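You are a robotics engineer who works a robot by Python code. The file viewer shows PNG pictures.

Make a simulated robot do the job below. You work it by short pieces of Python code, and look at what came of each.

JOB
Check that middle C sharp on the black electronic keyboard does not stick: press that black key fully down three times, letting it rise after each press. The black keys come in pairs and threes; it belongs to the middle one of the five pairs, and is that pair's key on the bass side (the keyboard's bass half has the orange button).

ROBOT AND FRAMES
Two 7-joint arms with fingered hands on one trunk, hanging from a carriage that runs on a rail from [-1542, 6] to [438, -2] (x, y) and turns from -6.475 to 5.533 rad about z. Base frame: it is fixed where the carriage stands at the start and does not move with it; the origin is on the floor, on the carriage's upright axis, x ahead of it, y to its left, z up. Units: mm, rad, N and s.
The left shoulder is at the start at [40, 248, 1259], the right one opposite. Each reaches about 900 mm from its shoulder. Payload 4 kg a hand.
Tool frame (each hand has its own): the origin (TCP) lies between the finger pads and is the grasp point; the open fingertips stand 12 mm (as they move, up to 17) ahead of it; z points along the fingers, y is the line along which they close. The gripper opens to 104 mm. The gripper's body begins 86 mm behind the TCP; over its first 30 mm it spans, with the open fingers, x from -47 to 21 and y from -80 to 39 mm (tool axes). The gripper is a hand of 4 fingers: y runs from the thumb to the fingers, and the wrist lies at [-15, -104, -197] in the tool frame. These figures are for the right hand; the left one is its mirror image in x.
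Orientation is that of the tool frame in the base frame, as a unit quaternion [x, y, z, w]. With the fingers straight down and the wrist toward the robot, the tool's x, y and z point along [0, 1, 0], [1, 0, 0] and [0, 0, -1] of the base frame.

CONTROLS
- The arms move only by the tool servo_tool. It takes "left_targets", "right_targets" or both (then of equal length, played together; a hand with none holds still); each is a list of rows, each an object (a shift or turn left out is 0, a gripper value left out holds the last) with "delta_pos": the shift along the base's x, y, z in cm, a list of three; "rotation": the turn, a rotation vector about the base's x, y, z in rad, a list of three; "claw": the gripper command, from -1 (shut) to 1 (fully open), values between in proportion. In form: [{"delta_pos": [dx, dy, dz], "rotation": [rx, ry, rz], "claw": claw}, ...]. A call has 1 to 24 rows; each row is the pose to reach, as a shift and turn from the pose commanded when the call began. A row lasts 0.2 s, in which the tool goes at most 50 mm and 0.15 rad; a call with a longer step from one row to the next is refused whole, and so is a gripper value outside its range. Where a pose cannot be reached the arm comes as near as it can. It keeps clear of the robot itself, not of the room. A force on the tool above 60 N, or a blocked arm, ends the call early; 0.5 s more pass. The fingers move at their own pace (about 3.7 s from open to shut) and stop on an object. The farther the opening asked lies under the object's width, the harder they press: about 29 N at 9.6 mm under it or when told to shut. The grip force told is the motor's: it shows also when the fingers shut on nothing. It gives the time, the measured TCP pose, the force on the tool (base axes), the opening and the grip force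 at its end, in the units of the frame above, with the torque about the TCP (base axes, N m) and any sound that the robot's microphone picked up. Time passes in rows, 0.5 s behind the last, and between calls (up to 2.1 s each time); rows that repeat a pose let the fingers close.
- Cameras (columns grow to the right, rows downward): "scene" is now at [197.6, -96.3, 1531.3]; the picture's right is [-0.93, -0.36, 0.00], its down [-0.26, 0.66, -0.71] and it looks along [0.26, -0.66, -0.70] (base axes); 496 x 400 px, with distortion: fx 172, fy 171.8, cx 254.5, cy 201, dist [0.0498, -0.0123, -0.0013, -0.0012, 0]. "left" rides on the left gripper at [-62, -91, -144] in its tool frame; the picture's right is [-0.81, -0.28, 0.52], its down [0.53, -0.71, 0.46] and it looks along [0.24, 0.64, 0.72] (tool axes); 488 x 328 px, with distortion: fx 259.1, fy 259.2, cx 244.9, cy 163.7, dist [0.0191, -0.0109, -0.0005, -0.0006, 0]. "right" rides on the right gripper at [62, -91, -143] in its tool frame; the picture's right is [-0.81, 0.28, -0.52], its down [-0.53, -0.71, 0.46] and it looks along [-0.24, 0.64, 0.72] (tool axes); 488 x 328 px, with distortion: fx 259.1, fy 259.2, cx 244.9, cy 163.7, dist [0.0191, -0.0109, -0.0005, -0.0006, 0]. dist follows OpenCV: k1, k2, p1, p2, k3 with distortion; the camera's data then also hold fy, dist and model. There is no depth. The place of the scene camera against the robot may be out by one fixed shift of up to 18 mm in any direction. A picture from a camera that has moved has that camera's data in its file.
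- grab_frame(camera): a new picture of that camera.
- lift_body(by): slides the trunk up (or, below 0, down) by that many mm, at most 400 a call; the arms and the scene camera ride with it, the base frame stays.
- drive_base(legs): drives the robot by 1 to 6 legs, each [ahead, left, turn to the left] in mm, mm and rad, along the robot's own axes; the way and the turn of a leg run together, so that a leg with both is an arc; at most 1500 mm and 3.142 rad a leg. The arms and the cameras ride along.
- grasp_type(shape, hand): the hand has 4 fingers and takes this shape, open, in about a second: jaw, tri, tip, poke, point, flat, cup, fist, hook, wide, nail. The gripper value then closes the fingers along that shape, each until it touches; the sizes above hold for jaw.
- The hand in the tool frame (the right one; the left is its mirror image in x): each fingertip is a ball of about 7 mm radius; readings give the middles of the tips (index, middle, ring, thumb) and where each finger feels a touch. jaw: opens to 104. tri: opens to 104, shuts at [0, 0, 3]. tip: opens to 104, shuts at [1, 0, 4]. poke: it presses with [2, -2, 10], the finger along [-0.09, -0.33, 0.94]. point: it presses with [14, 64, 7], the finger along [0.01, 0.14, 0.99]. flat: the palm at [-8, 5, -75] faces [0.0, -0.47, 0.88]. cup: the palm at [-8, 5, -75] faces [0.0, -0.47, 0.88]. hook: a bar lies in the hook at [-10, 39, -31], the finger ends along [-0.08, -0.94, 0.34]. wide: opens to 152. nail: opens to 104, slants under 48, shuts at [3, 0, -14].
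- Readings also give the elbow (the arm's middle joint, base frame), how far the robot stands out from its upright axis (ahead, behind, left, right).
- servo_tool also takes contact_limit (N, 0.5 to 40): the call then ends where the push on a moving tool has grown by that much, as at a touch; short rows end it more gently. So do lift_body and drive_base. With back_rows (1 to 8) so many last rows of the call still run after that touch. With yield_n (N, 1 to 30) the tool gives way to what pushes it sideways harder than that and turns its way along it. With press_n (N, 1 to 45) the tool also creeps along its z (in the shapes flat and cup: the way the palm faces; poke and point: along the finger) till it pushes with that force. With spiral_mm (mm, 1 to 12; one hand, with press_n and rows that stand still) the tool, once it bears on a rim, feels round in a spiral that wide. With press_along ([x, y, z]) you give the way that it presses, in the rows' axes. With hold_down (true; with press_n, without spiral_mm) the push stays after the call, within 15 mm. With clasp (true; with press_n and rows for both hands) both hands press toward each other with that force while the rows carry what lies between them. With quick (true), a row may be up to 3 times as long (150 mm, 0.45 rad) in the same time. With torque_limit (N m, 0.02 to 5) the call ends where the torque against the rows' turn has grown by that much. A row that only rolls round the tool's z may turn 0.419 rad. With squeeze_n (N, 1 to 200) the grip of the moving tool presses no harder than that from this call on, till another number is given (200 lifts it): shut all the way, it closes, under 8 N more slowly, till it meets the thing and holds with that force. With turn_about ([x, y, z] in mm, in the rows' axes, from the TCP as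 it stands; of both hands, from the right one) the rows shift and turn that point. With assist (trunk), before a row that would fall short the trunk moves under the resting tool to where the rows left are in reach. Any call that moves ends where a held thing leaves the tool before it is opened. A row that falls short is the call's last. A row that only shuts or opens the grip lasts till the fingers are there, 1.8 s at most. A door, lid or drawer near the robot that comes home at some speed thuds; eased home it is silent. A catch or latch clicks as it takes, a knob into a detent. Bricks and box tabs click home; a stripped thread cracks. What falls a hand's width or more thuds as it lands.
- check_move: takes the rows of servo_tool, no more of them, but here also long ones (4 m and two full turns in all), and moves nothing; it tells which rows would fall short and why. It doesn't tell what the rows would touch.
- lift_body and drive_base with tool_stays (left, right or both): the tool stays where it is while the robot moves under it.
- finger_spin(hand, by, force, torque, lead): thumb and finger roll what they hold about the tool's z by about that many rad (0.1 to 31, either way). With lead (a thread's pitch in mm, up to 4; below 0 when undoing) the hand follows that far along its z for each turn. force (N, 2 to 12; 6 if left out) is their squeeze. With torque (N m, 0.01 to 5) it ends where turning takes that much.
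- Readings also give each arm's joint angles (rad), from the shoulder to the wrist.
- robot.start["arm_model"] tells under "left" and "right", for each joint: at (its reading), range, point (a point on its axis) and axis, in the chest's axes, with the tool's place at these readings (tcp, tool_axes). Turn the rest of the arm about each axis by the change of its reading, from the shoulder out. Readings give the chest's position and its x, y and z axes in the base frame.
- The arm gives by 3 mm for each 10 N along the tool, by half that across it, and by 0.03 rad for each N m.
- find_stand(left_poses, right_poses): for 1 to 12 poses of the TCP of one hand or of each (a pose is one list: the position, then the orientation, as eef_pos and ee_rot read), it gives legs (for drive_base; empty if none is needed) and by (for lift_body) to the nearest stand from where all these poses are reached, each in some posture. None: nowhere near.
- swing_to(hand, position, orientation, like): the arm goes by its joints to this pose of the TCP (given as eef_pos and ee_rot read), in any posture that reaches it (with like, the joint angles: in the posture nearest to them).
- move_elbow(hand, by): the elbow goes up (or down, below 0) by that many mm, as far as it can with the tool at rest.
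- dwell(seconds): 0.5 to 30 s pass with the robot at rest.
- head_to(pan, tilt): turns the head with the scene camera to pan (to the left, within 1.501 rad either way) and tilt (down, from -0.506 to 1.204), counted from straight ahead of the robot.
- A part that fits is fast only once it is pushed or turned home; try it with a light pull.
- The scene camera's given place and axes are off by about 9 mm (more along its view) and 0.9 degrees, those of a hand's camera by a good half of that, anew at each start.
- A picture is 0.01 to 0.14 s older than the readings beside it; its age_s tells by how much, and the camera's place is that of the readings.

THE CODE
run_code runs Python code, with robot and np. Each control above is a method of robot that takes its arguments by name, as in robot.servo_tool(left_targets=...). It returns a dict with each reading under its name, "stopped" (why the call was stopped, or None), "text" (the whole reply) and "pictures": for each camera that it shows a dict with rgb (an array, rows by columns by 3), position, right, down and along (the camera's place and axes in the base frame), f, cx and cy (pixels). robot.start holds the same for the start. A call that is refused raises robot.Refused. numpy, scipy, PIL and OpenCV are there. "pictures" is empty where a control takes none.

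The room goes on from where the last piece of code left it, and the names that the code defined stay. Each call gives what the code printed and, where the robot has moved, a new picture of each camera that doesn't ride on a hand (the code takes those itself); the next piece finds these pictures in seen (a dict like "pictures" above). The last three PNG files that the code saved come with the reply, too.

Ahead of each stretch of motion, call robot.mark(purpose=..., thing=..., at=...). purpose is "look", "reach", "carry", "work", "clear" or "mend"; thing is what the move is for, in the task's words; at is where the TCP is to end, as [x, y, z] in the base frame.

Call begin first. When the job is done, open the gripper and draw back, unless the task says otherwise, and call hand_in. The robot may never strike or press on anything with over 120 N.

Request:
begin()

```text
The code runs in /workdir/runs/start0.
t: 0.0
left_eef_pos: [506.2, -16.9, 1090.6]
left_ee_rot: [0.708, 0.707, 0.001, 0.0]
left_ft_force: [0.4, 0.4, 0.3]
left_wrist_torque: [-0.02, 0.0, -0.01]
left_opening: 103.6
left_finger_force: 0.1
left_shape: jaw
left_fingertips: [[-6.1, 58.2, 2.5], [10.4, 58.9, 4.3], [27.8, 60.3, 0.2], [0.0, -58.0, 2.5]]
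left_joint angles: [0.621, -0.216, -0.579, 1.913, -0.213, -2.004, 0.497]
left_elbow: [245.3, 160.1, 1020.7]
right_eef_pos: [365.7, -388.6, 1043.9]
right_ee_rot: [0.707, 0.707, 0.0, 0.0]
right_ft_force: [-0.8, -0.2, 0.4]
right_wrist_torque: [0.01, -0.02, 0.03]
right_opening: 103.7
right_finger_force: 0.1
right_shape: jaw
right_fingertips: [[5.1, 58.2, 3.5], [-11.1, 58.8, 4.1], [-27.6, 59.3, -0.1], [0.0, -58.8, 1.7]]
right_joint angles: [0.183, 2.416, -0.63, 2.505, 0.902, -0.283, 1.354]
right_elbow: [22.1, -476.3, 1487.0]
trunk travel left (down, up): [-381.0, 382.0]
robot x, y, heading: [1.0, -0.3, -0.003]
stands out: [582.0, 94.0, 315.0, 556.0]
chest position: [-0.1, -0.1, 1259.0]
chest axes: [[1.0, 0.0, 0.0], [0.0, 1.0, 0.0], [0.0, 0.0, 1.0]]
head pan, tilt: [-1.197, 0.78]
at 0 s; pictures: scene
```

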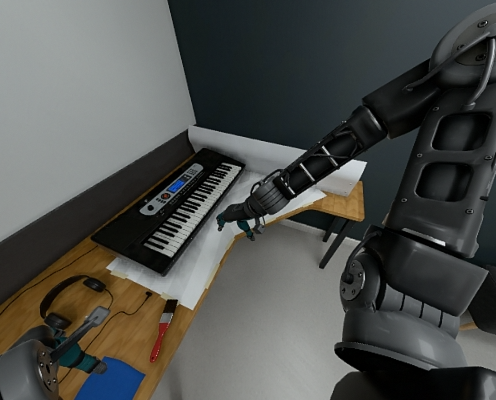

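```python
from PIL import Image
import cv2, json
print(robot.start.keys())
for k,v in robot.start.items():
    if k not in('pictures','text'): print(k,v)
P={}
for c in ['scene','left','right']:
    r=robot.grab_frame(camera=c)
    p=r['pictures'][c]; P[c]=p
    print(c,{k:v for k,v in p.items() if k!='rgb'})
    im=Image.fromarray(p['rgb']); im.resize((im.width*3,im.height*3),Image.LANCZOS).save(c+'.png')
```

```text
dict_keys(['stopped', 'text', 't', 'left_eef_pos', 'left_ee_rot', 'left_ft_force', 'left_wrist_torque', 'left_opening', 'left_finger_force', 'left_shape', 'left_fingertips', 'left_joint angles', 'left_elbow', 'right_eef_pos', 'right_ee_rot', 'right_ft_force', 'right_wrist_torque', 'right_opening', 'right_finger_force', 'right_shape', 'right_fingertips', 'right_joint angles', 'right_elbow', 'trunk travel left (down, up)', 'robot x, y, heading', 'stands out', 'chest position', 'chest axes', 'head pan, tilt', 'pictures', 'arm_model'])
stopped None
t 0.0
left_eef_pos [506.2, -16.9, 1090.6]
left_ee_rot [0.708, 0.707, 0.001, 0.0]
left_ft_force [0.4, 0.4, 0.3]
left_wrist_torque [-0.02, 0.0, -0.01]
left_opening 103.6
left_finger_force 0.1
left_shape jaw
left_fingertips [[-6.1, 58.2, 2.5], [10.4, 58.9, 4.3], [27.8, 60.3, 0.2], [0.0, -58.0, 2.5]]
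left_joint angles [0.621, -0.216, -0.579, 1.913, -0.213, -2.004, 0.497]
left_elbow [245.3, 160.1, 1020.7]
right_eef_pos [365.7, -388.6, 1043.9]
right_ee_rot [0.707, 0.707, 0.0, 0.0]
right_ft_force [-0.8, -0.2, 0.4]
right_wrist_torque [0.01, -0.02, 0.03]
right_opening 103.7
right_finger_force 0.1
right_shape jaw
right_fingertips [[5.1, 58.2, 3.5], [-11.1, 58.8, 4.1], [-27.6, 59.3, -0.1], [0.0, -58.8, 1.7]]
right_joint angles [0.183, 2.416, -0.63, 2.505, 0.902, -0.283, 1.354]
right_elbow [22.1, -476.3, 1487.0]
trunk travel left (down, up) [-381.0, 382.0]
robot x, y, heading [1.0, -0.3, -0.003]
stands out [582.0, 94.0, 315.0, 556.0]
chest position [-0.1, -0.1, 1259.0]
chest axes [[1.0, 0.0, 0.0], [0.0, 1.0, 0.0], [0.0, 0.0, 1.0]]
head pan, tilt [-1.197, 0.78]
arm_model {'left': {'at': [0.62204, -0.21642, -0.58032, 1.91271, -0.21328, -2.00434, 0.49672], 'range': [[-1.15192, 2.96706], [-0.40143, 2.56563], [-2.56563, 2.56563], [0.03491, 2.51327], [-2.86234, 2.86234], [-2.00713, 2.00713], [-3.00197, 3.00197]], 'point': [[40.0, 176.5, 0.0], [40.0, 248.3, 0.0], [95.4, 227.4, -77.2], [243.5, 162.1, -239.6], [309.6, 101.7, -164.9], [401.5, -1.6, 30.0], [434.6, -1.6, -13.9]], 'axis': [[0.0, -1.0, 0.0], [0.8126, 0.0, 0.5828], [-0.5692, 0.2147, 0.7937], [-0.5502, -0.8168, -0.1736], [-0.3848, 0.4325, -0.8154], [-0.3808, -0.8791, -0.2866], [-0.6014, 0.0001, 0.799]], 'slides': [False, False, False, False, False, False, False], 'tcp': [505.9, -16.7, -167.3], 'tool_axes': [[0.0001, 1.0, 0.0], [1.0, -0.0001, -0.0005], [-0.0005, 0.0, -1.0]]}, 'right': {'at': [0.18396, 2.41484, -0.62954, 2.50367, 0.90321, -0.28205, 1.3549], 'range': [[-1.15192, 2.96706], [-0.40143, 2.56563], [-2.56563, 2.56563], [0.03491, 2.51327], [-2.86234, 2.86234], [-2.00713, 2.00713], [-3.00197, 3.00197]], 'point': [[40.0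, -176.5, 0.0], [40.0, -248.3, 0.0], [26.7, -312.9, 71.5], [22.3, -477.4, 231.2], [111.6, -469.9, 156.5], [261.1, -404.9, -18.3], [294.2, -404.9, -62.2]], 'axis': [[0.0, -1.0, 0.0], [-0.9831, 0.0, -0.1829], [-0.1367, -0.6644, 0.7348], [0.4806, 0.6041, 0.6357], [0.6256, 0.2718, -0.7312], [0.7801, -0.2142, 0.5878], [0.6018, -0.0001, -0.7987]], 'slides': [False, False, False, False, False, False, False], 'tcp': [365.5, -389.9, -215.5], 'tool_axes': [[0.0, 1.0, -0.0001], [1.0, 0.0, 0.0], [0.0, -0.0001, -1.0]]}}
scene {'position': array([ 197.6,  -96.3, 1531.3]), 'right': array([-0.9314, -0.3641,  0.    ]), 'down': array([-0.2562,  0.6555, -0.7104]), 'along': array([ 0.2587, -0.6616, -0.7038]), 'f': 172.0, 'cx': 254.5, 'cy': 201.0, 'fy': 171.8, 'dist': array([ 0.0498, -0.0123, -0.0013, -0.0012,  0.    ]), 'model': 'radial', 'age_s': 0.044}
left {'position': array([ 413.6,  -79. , 1233.6]), 'right': array([-0.2764, -0.8107, -0.5161]), 'down': array([-0.7133,  0.5329, -0.4552]), 'along': array([ 0.644 ,  0.2423, -0.7256]), 'f': 259.1, 'cx': 244.9, 'cy': 163.7, 'fy': 259.2, 'dist': array([ 0.0191, -0.0109, -0.0005, -0.0006,  0.    ]), 'model': 'radial', 'age_s': 0.025}
right {'position': array([ 274.1, -327. , 1186.5]), 'right': array([ 0.277 , -0.8097,  0.5173]), 'down': array([-0.7124, -0.5343, -0.4549]), 'along': array([ 0.6447, -0.2425, -0.7249]), 'f': 259.1, 'cx': 244.9, 'cy': 163.7, 'fy': 259.2, 'dist': array([ 0.0191, -0.0109, -0.0005, -0.0006,  0.    ]), 'model': 'radial', 'age_s': 0.039}
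at 0 s; pictures: scene.png, left.png, right.png
```

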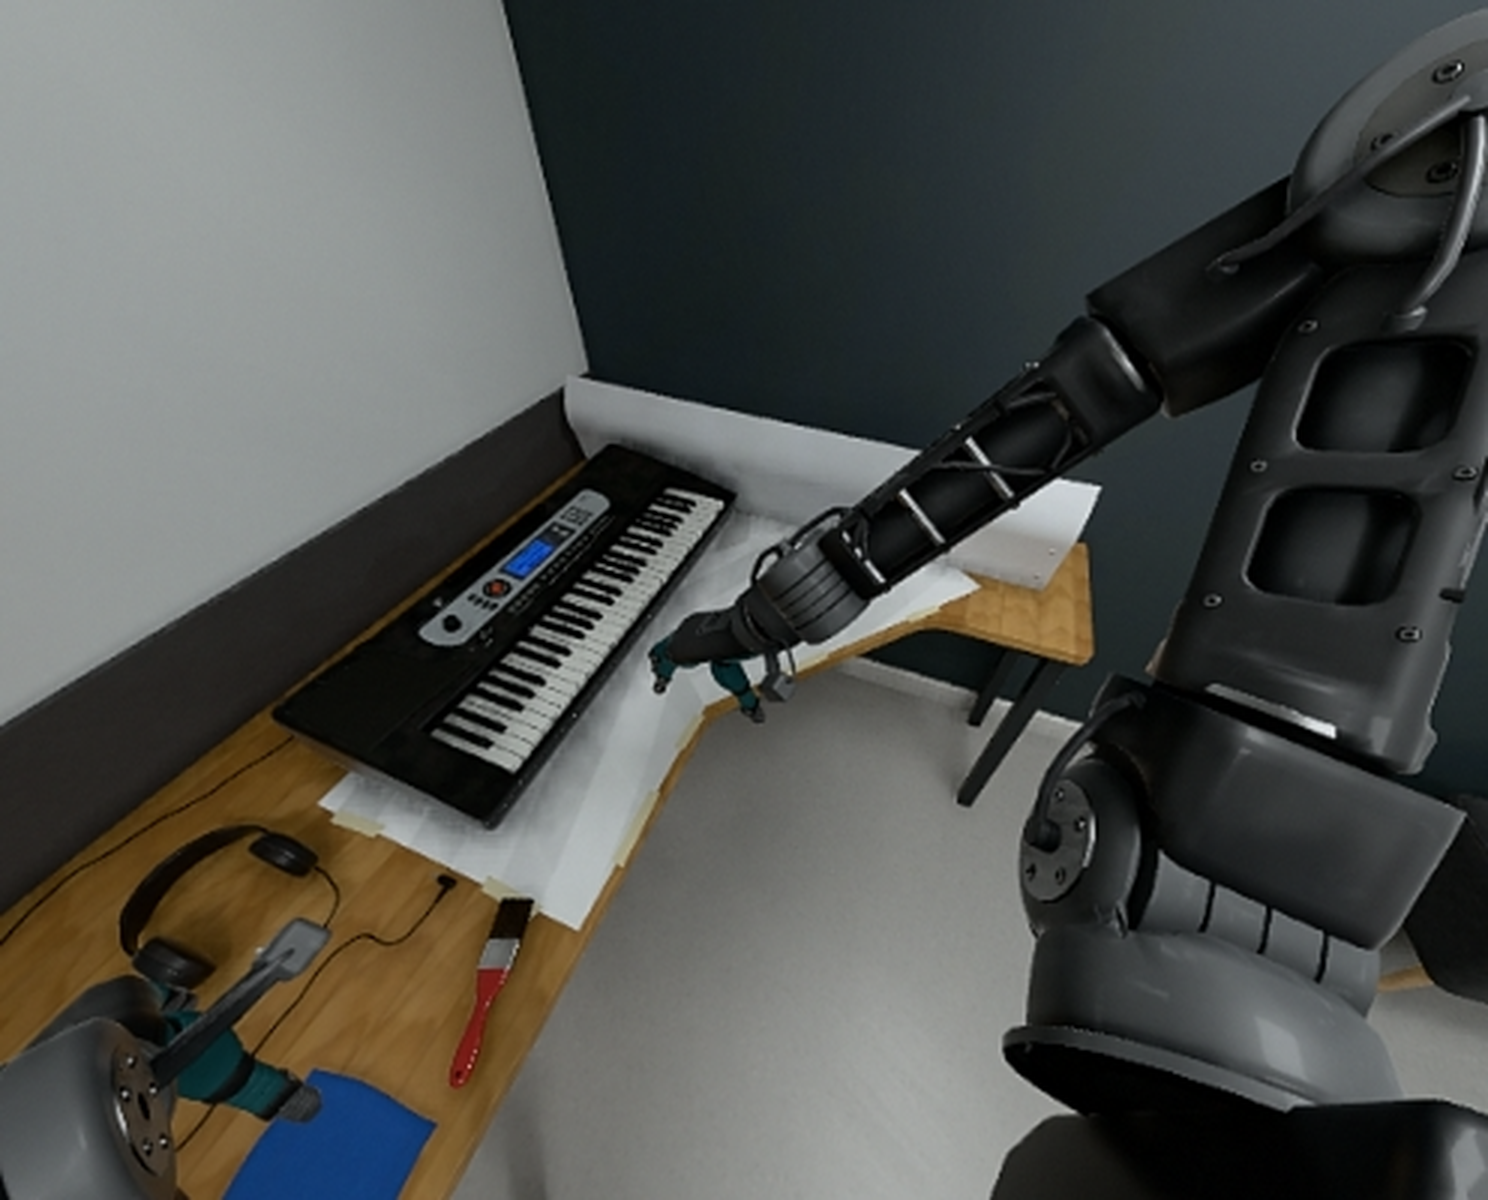

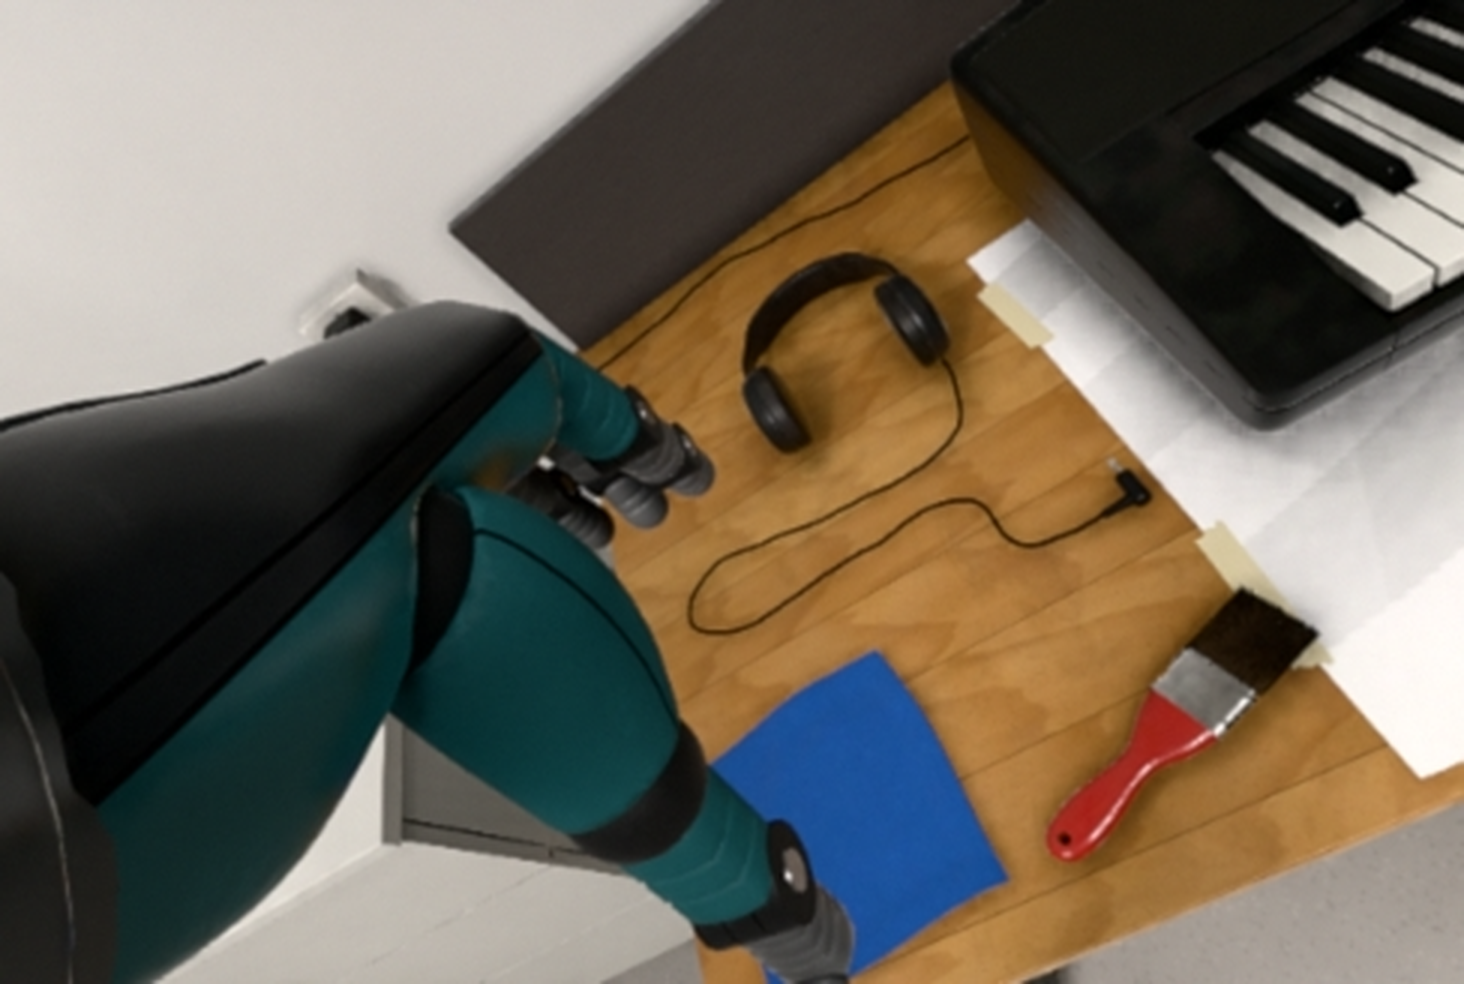

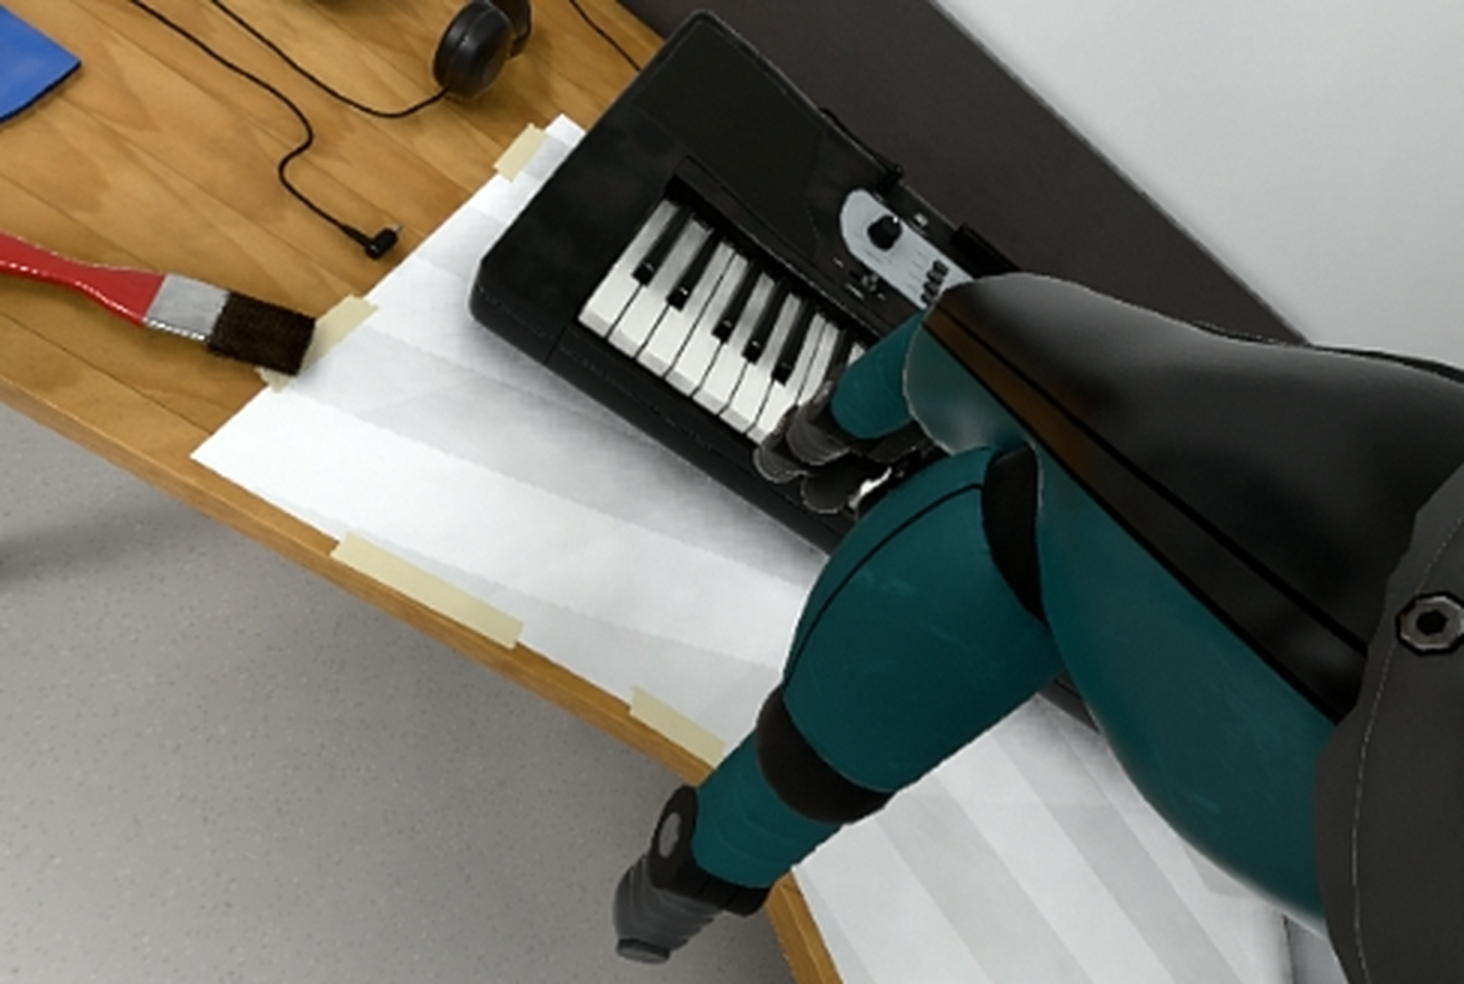

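```python
from PIL import ImageDraw
def grab(c,n=4):
    ps=[robot.grab_frame(camera=c)['pictures'][c] for _ in range(n)]
    p=dict(ps[-1]); p['rgb']=np.mean([q['rgb'].astype(float) for q in ps],0).round().astype(np.uint8)
    return p
def crop(p,box,s,name,pts=None,grid=10,gamma=1.0):
    a=p['rgb']
    if gamma!=1: a=(255*(a/255.)**gamma).astype(np.uint8)
    im=Image.fromarray(a).crop(box); im=im.resize((im.width*s,im.height*s),Image.BICUBIC)
    d=ImageDraw.Draw(im)
    if grid:
        for x in range((box[0]//grid+1)*grid,box[2],grid):
            X=(x-box[0]+.5)*s; d.line([X,0,X,8],fill=(255,255,0)); d.text((X+2,8),str(x),fill=(255,255,0))
        for y in range((box[1]//grid+1)*grid,box[3],grid):
            Y=(y-box[1]+.5)*s; d.line([0,Y,8,Y],fill=(255,255,0)); d.text((10,Y-5),str(y),fill=(255,255,0))
    if pts is not None:
        for q in pts:
            X=(q[0]-box[0]+.5)*s;Y=(q[1]-box[1]+.5)*s
            d.ellipse([X-2,Y-2,X+2,Y+2],fill=(255,0,0))
    im.save(name)
def K(p): return np.array([[p['f'],0,p['cx']],[0,p['fy'],p['cy']],[0,0,1.]])
def Rm(p): return np.array([p['right'],p['down'],p['along']])
def ray(p,uv):
    x=cv2.undistortPoints(np.array([[uv]],float),K(p),np.array(p['dist']))[0,0]
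    d=Rm(p).T@np.array([x[0],x[1],1]); return np.array(p['position']),d/np.linalg.norm(d)
def proj(p,X):
    X=np.atleast_2d(X).astype(float); c=(X-p['position'])@Rm(p).T
    return cv2.projectPoints(c,np.zeros(3),np.zeros(3),K(p),np.array(p['dist']))[0][:,0]
def tri(obs):
    A=np.zeros((3,3));b=np.zeros(3);rs=[ray(p,uv) for p,uv in obs]
    for o,d in rs:
        M=np.eye(3)-np.outer(d,d);A+=M;b+=M@o
    X=np.linalg.solve(A,b)
    return X,[round(float(np.linalg.norm(np.cross(X-o,d))),1) for o,d in rs]
def onz(p,uv,z):
    o,d=ray(p,uv); return o+d*(z-o[2])/d[2]
for c in P: P[c]=grab(c)
crop(P['scene'],(130,145,260,270),10,'a.png')
crop(P['left'],(380,0,488,120),10,'b.png')
crop(P['right'],(180,45,300,160),10,'c.png')
```

```text
at 0 s; pictures: a.png, b.png, c.png
```

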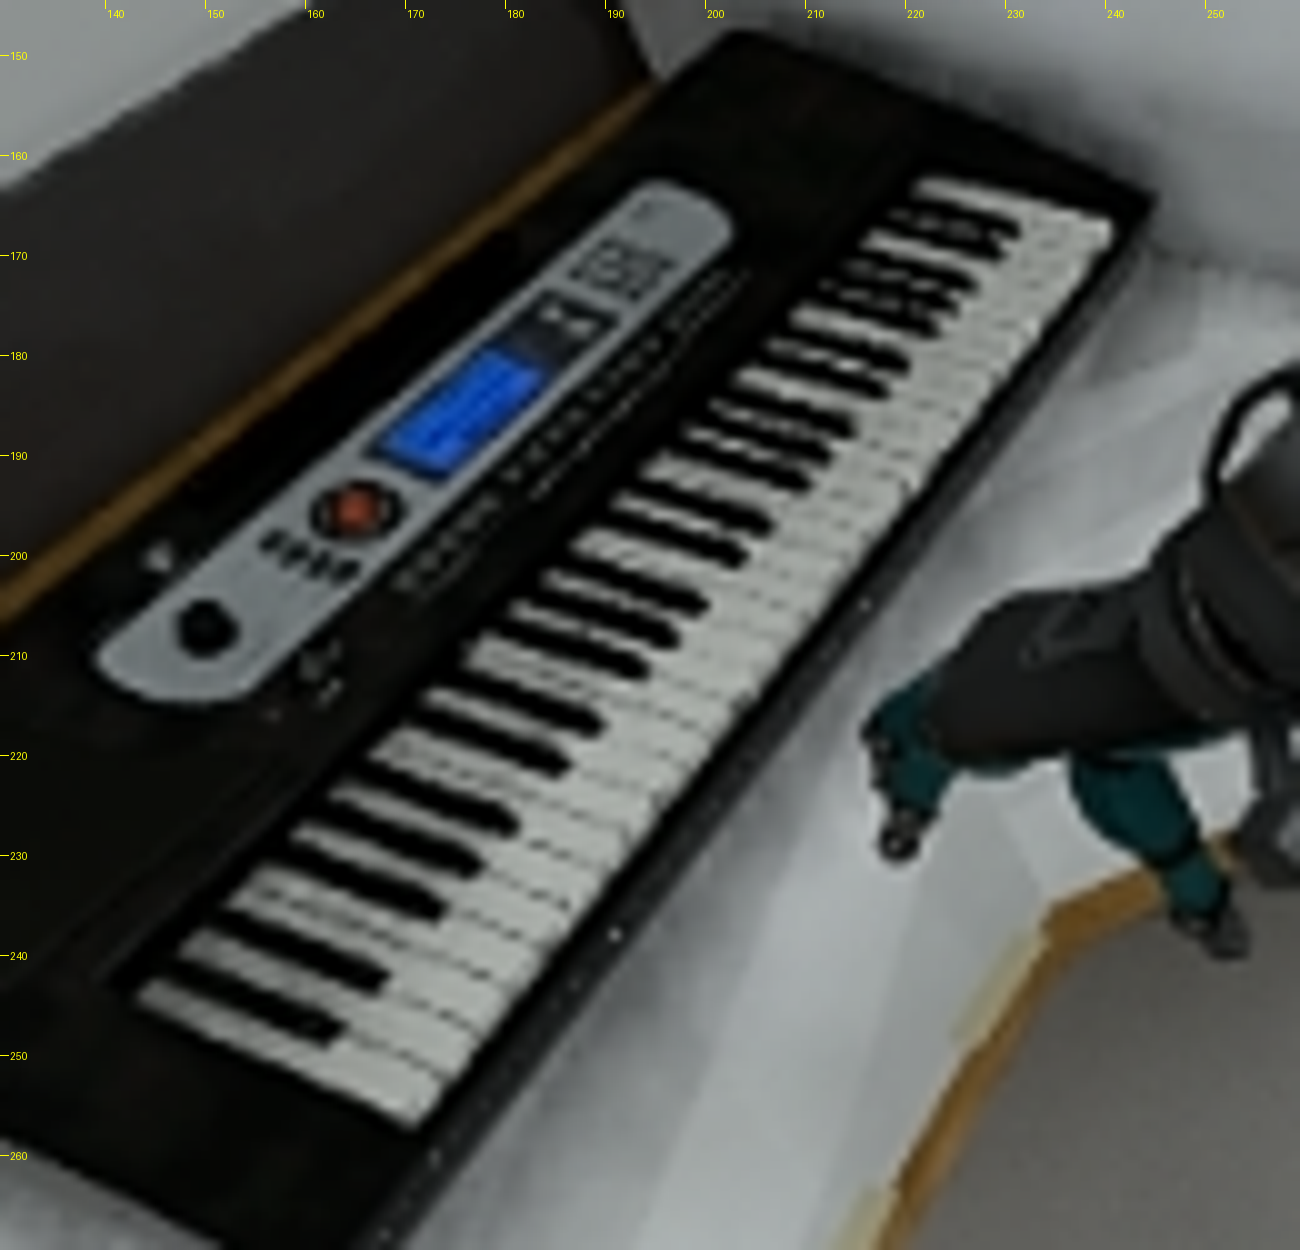

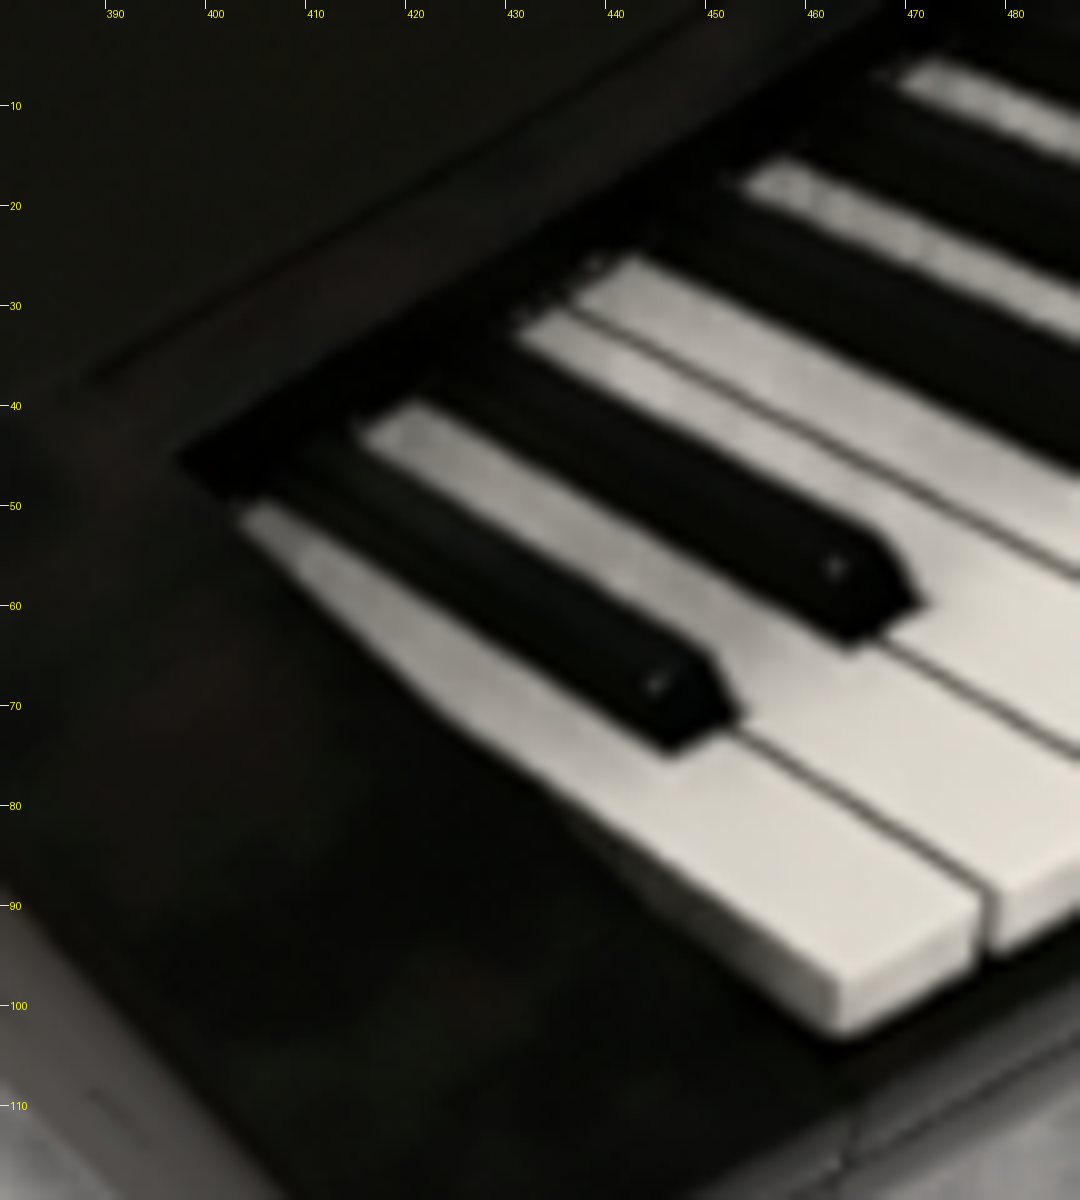

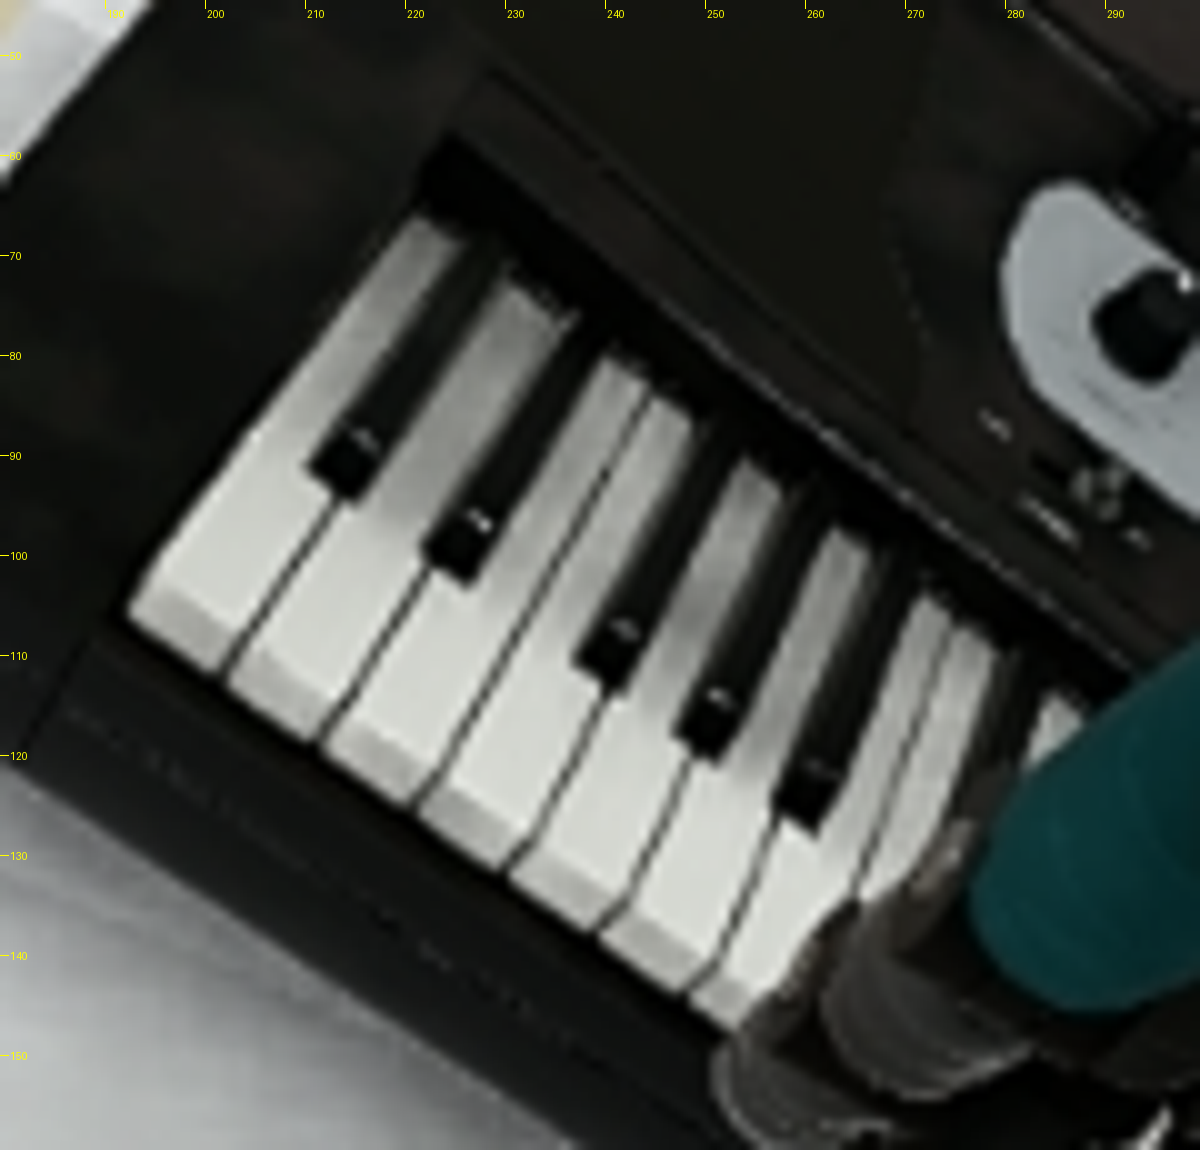

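```python
L,R_,S=P['left'],P['right'],P['scene']
pairs={'C_fl':((463.3,97.5),(194.2,102.0),(170.7,257.3)),'CD':((478.5,89),(203.5,109),None),
'Cs_l':((446.7,75.5),(209.8,91.3),(162.5,249.3)),'Cs_r':((454.3,70.9),(215,95.1),(164.2,247)),
'Ds_l':((464.5,65.2),(221.5,100),(167,244.2)),'Ds_r':((472.5,59.9),(226.7,103.5),(168.6,242)),'EFb':((436,30),(244.7,83.3),None)}
for k,(a,b,c) in pairs.items():
    X,e=tri([(L,a),(R_,b)]); print(k,X.round(1),e, (proj(S,X)[0].round(1),c,tri([(L,a),(R_,b),(S,c)])) if c else '')
z=tri([(L,pairs['CD'][0]),(R_,pairs['CD'][1])])[0][2]
for XY in [(147,575),(240,645),(338,712),(432,778),(526,842),(620,905),(710,968)]:
    print(onz(R_,(180+XY[0]/10-.5,45+XY[1]/10-.5),z).round(1))
print()
for XY in [(412,1128),(340,1037),(385,985),(565,768),(600,730),(745,560),(770,528),(890,390),(908,365),(1000,255),(1018,232),(1112,222)]:
    print(XY,onz(S,(130+XY[0]/10-.5,145+XY[1]/10-.5),z).round(1))
```

```text
C_fl [ 647.7 -304.1  828.8] [3.9, 3.9] (array([174.3, 258.6]), (170.7, 257.3), (array([ 655.20364276, -304.06107622,  827.43972093]), [9.1, 1.8, 9.9]))
CD [ 647.  -325.6  828.6] [3.7, 3.7] 
Cs_l [ 695.8 -316.5  831.8] [4.5, 4.5] (array([167. , 252.1]), (162.5, 249.3), (array([ 707.97932507, -318.43011142,  829.20171764]), [12.4, 1.9, 14.2]))
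Cs_r [ 696.4 -329.1  830.9] [4.7, 4.7] (array([169. , 249.7]), (164.2, 247), (array([ 709.21603995, -330.97747169,  828.14524485]), [12.9, 2.0, 14.8]))
Ds_l [ 696.3 -345.2  830.1] [5.0, 5.0] (array([171.6, 246.8]), (167, 244.2), (array([ 708.91950221, -347.22112562,  827.23183015]), [13.0, 1.7, 14.4]))
Ds_r [ 696.8 -357.9  830.2] [5.0, 5.0] (array([173.5, 244.4]), (168.6, 242), (array([ 709.79854202, -359.78783795,  827.19293355]), [13.2, 2.0, 14.8]))
EFb [ 790.3 -370.8  832.7] [4.6, 4.6] 
[ 652.9 -305.8  828.6]
[ 651.6 -327.4  828.6]
[ 651.8 -349.9  828.6]
[ 651.6 -372.2  828.6]
[ 651.8 -394.7  828.6]
[ 652.3 -417.7  828.6]
[ 652.1 -440.5  828.6]

(412, 1128) [ 666.2 -303.6  828.6]
(340, 1037) [ 726.  -327.4  828.6]
(385, 985) [ 726.1 -355.7  828.6]
(565, 768) [ 729.8 -490.   828.6]
(600, 730) [ 728.8 -517.5  828.6]
(745, 560) [ 729.7 -654.1  828.6]
(770, 528) [ 731.1 -682.5  828.6]
(890, 390) [ 730.3 -821.7  828.6]
(908, 365) [ 732.4 -848.8  828.6]
(1000, 255) [ 733.8 -982.7  828.6]
(1018, 232) [  734.9 -1013.1   828.6]
(1112, 222) [  677.5 -1049.5   828.6]
at 0 s; pictures: none, as the robot has not moved
```

```python
from scipy.spatial.transform import Rotation as Rot
st=robot.start
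R0=Rot.from_quat(st['right_ee_rot']); p0=np.array(st['right_eef_pos'])
Rd=Rot.from_matrix(np.array([[0,1,0],[1,0,0],[0,0,-1.]]).T)
tipT=np.array([14,64,7.])
for pitch,yaw in [(0,0),(0.14,0),(0.14,-0.3),(0,-0.3)]:
    Rt=Rot.from_rotvec([0,0,yaw])*Rot.from_rotvec([0,pitch,0])*Rd
    poses=[list(np.array([720,-645,zz])-Rt.apply(tipT))+list(Rt.as_quat()) for zz in (920,860,815)]
    print(pitch,yaw,np.round(poses[-1],2), Rt.apply([0.01,.14,.99]).round(2))
    print(robot.find_stand(right_poses=[[float(x) for x in p] for p in poses])['text'])
    rows=[{'delta_pos':list((np.array(p[:3])-p0)/10),'rotation':list((Rt*R0.inv()).as_rotvec())} for p in poses]
    print(robot.check_move(right_targets=rows)['text'])
# desk height / edges
for nm,a,b in [('paper corner',(1422/3,775/3),(192/3,457/3)),('paper back',(968/3,260/3),(562/3,114/3))]:
    print(nm,tri([(L,a),(R_,b)]))
for uv in [(580/3,350/3),(950/3,85/3)]: print(onz(L,uv,755))
for uv in [(705/3,710/3),(930/3,622/3),(1090/3,660/3),(585/3,460/3)]: print(onz(S,uv,755))
```

```text
0 0 [ 6.56e+02 -6.59e+02  8.22e+02  7.10e-01  7.10e-01  0.00e+00  0.00e+00] [ 0.14  0.01 -0.99]
legs: [[228.8, -0.9, 0.0]]
by: -100.0
right hand would fall short: row 2, 3 (row 2: the arm is stretched; short by 60.0 mm and 0.0 rad; the last pose is in reach with the trunk moved by -150.0 mm; with assist the robot looks for a place from which the rows are in reach)
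right fingertips at the last pose, as now bent (base frame): [[714.0, -654.0, 818.0], [715.0, -671.0, 817.0], [715.0, -688.0, 821.0], [597.0, -660.0, 819.0]]
0.14 0 [ 6.5760e+02 -6.5900e+02  8.3086e+02  7.1000e-01  7.1000e-01 -5.0000e-02
 -5.0000e-02] [ 0.    0.01 -1.  ]
legs: [[228.8, -0.9, 0.0]]
by: -100.0
right hand would fall short: row 1, 2, 3 (row 1: the arm is stretched; short by 20.0 mm and 0.0 rad; no clear posture reaches the last pose from here; with assist the robot looks for a place from which the rows are in reach)
right fingertips at the last pose, as now bent (base frame): [[714.0, -654.0, 819.0], [715.0, -671.0, 818.0], [716.0, -688.0, 822.0], [599.0, -660.0, 836.0]]
0.14 -0.3 [ 6.5625e+02 -6.3994e+02  8.3086e+02  8.0000e-01  5.9000e-01 -4.0000e-02
 -6.0000e-02] [ 0.    0.01 -1.  ]
legs: [[228.8, -0.9, 0.0]]
by: 0.0
right hand would fall short: row 2, 3 (row 2: the arm is stretched; short by 19.0 mm and 0.0 rad; the last pose is in reach with the trunk moved by -100.0 mm; with assist the robot looks for a place from which the rows are in reach)
right fingertips at the last pose, as now bent (base frame): [[712.0, -652.0, 819.0], [708.0, -669.0, 818.0], [704.0, -685.0, 822.0], [600.0, -624.0, 836.0]]
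0 -0.3 [ 6.5472e+02 -6.3946e+02  8.2200e+02  8.0000e-01  5.9000e-01  0.0000e+00
  0.0000e+00] [ 0.14 -0.03 -0.99]
legs: [[150.0, -0.6, 0.0]]
by: -100.0
every row is in reach
right fingertips at the last pose, as now bent (base frame): [[712.0, -652.0, 818.0], [708.0, -669.0, 817.0], [703.0, -685.0, 821.0], [598.0, -623.0, 819.0]]
paper corner (array([ 469.85015849, -182.67442789,  745.15130152]), [5.5, 5.5])
paper back (array([ 929.18823408, -186.63696938,  742.85347195]), [5.5, 5.5])
[1146.64904058  192.60906541  755.        ]
[1124.58596139 -274.43988816  755.        ]
[ 481.21589721 -538.42206954  755.        ]
[ 144.28344332 -898.66686667  755.        ]
[-149.79669993 -907.70029365  755.        ]
[ 1185.32510295 -1189.7097794    755.        ]
at 0 s; pictures: scene
```

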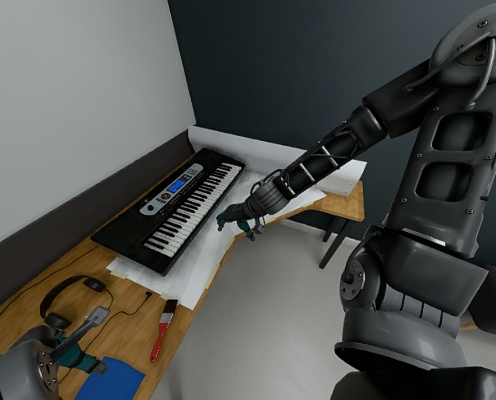

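```python
robot.mark(purpose='reach',thing='middle C sharp key of the black keyboard',at=[596,-389,1044])
r=robot.drive_base(legs=[[230,0,0]]); print(r['stopped'])
r=robot.grasp_type(shape='point',hand='right'); print(r['text'])
last=r
R1=grab('right'); S1=grab('scene'); L1=grab('left')
crop(R1,(0,0,488,328),3,'a.png',grid=20)
crop(L1,(0,0,488,328),3,'b.png',grid=20)
crop(S1,(130,120,330,300),6,'c.png')
```

```text
None
t: 3.8
left_eef_pos: [736.7, -15.1, 1091.5]
left_ee_rot: [0.705, 0.709, 0.0, 0.0]
left_ft_force: [0.0, -0.6, 0.6]
left_wrist_torque: [0.03, 0.0, 0.02]
left_opening: 103.6
left_finger_force: 0.0
left_shape: jaw
left_fingertips: [[-6.1, 58.2, 2.5], [10.4, 58.9, 4.3], [27.8, 60.3, 0.2], [0.0, -58.0, 2.5]]
left_joint angles: [0.621, -0.216, -0.579, 1.913, -0.213, -2.004, 0.497]
left_elbow: [475.3, 163.0, 1020.7]
right_eef_pos: [600.0, -388.5, 1042.4]
right_ee_rot: [0.705, 0.709, 0.0, -0.001]
right_ft_force: [0.1, -0.3, -0.3]
right_wrist_torque: [-0.01, 0.02, -0.02]
right_opening: 0.3
right_finger_force: 0.0
right_shape: point
right_fingertips: [[14.4, 62.4, 1.0], [-9.7, -7.7, -51.4], [-25.2, -10.4, -60.0], [19.0, 33.9, -27.3]]
right_joint angles: [0.185, 2.416, -0.63, 2.505, 0.902, -0.283, 1.354]
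right_elbow: [255.8, -479.0, 1488.9]
trunk travel left (down, up): [-381.0, 382.0]
robot x, y, heading: [228.5, -4.1, 0.004]
stands out: [582.0, 94.0, 315.0, 555.0]
chest position: [231.8, -0.9, 1259.2]
chest axes: [[1.0, 0.006, 0.0], [-0.006, 1.0, 0.0], [0.0, 0.0, 1.0]]
head pan, tilt: [-1.197, 0.78]
at 4 s; pictures: scene, a.png, b.png, c.png
```

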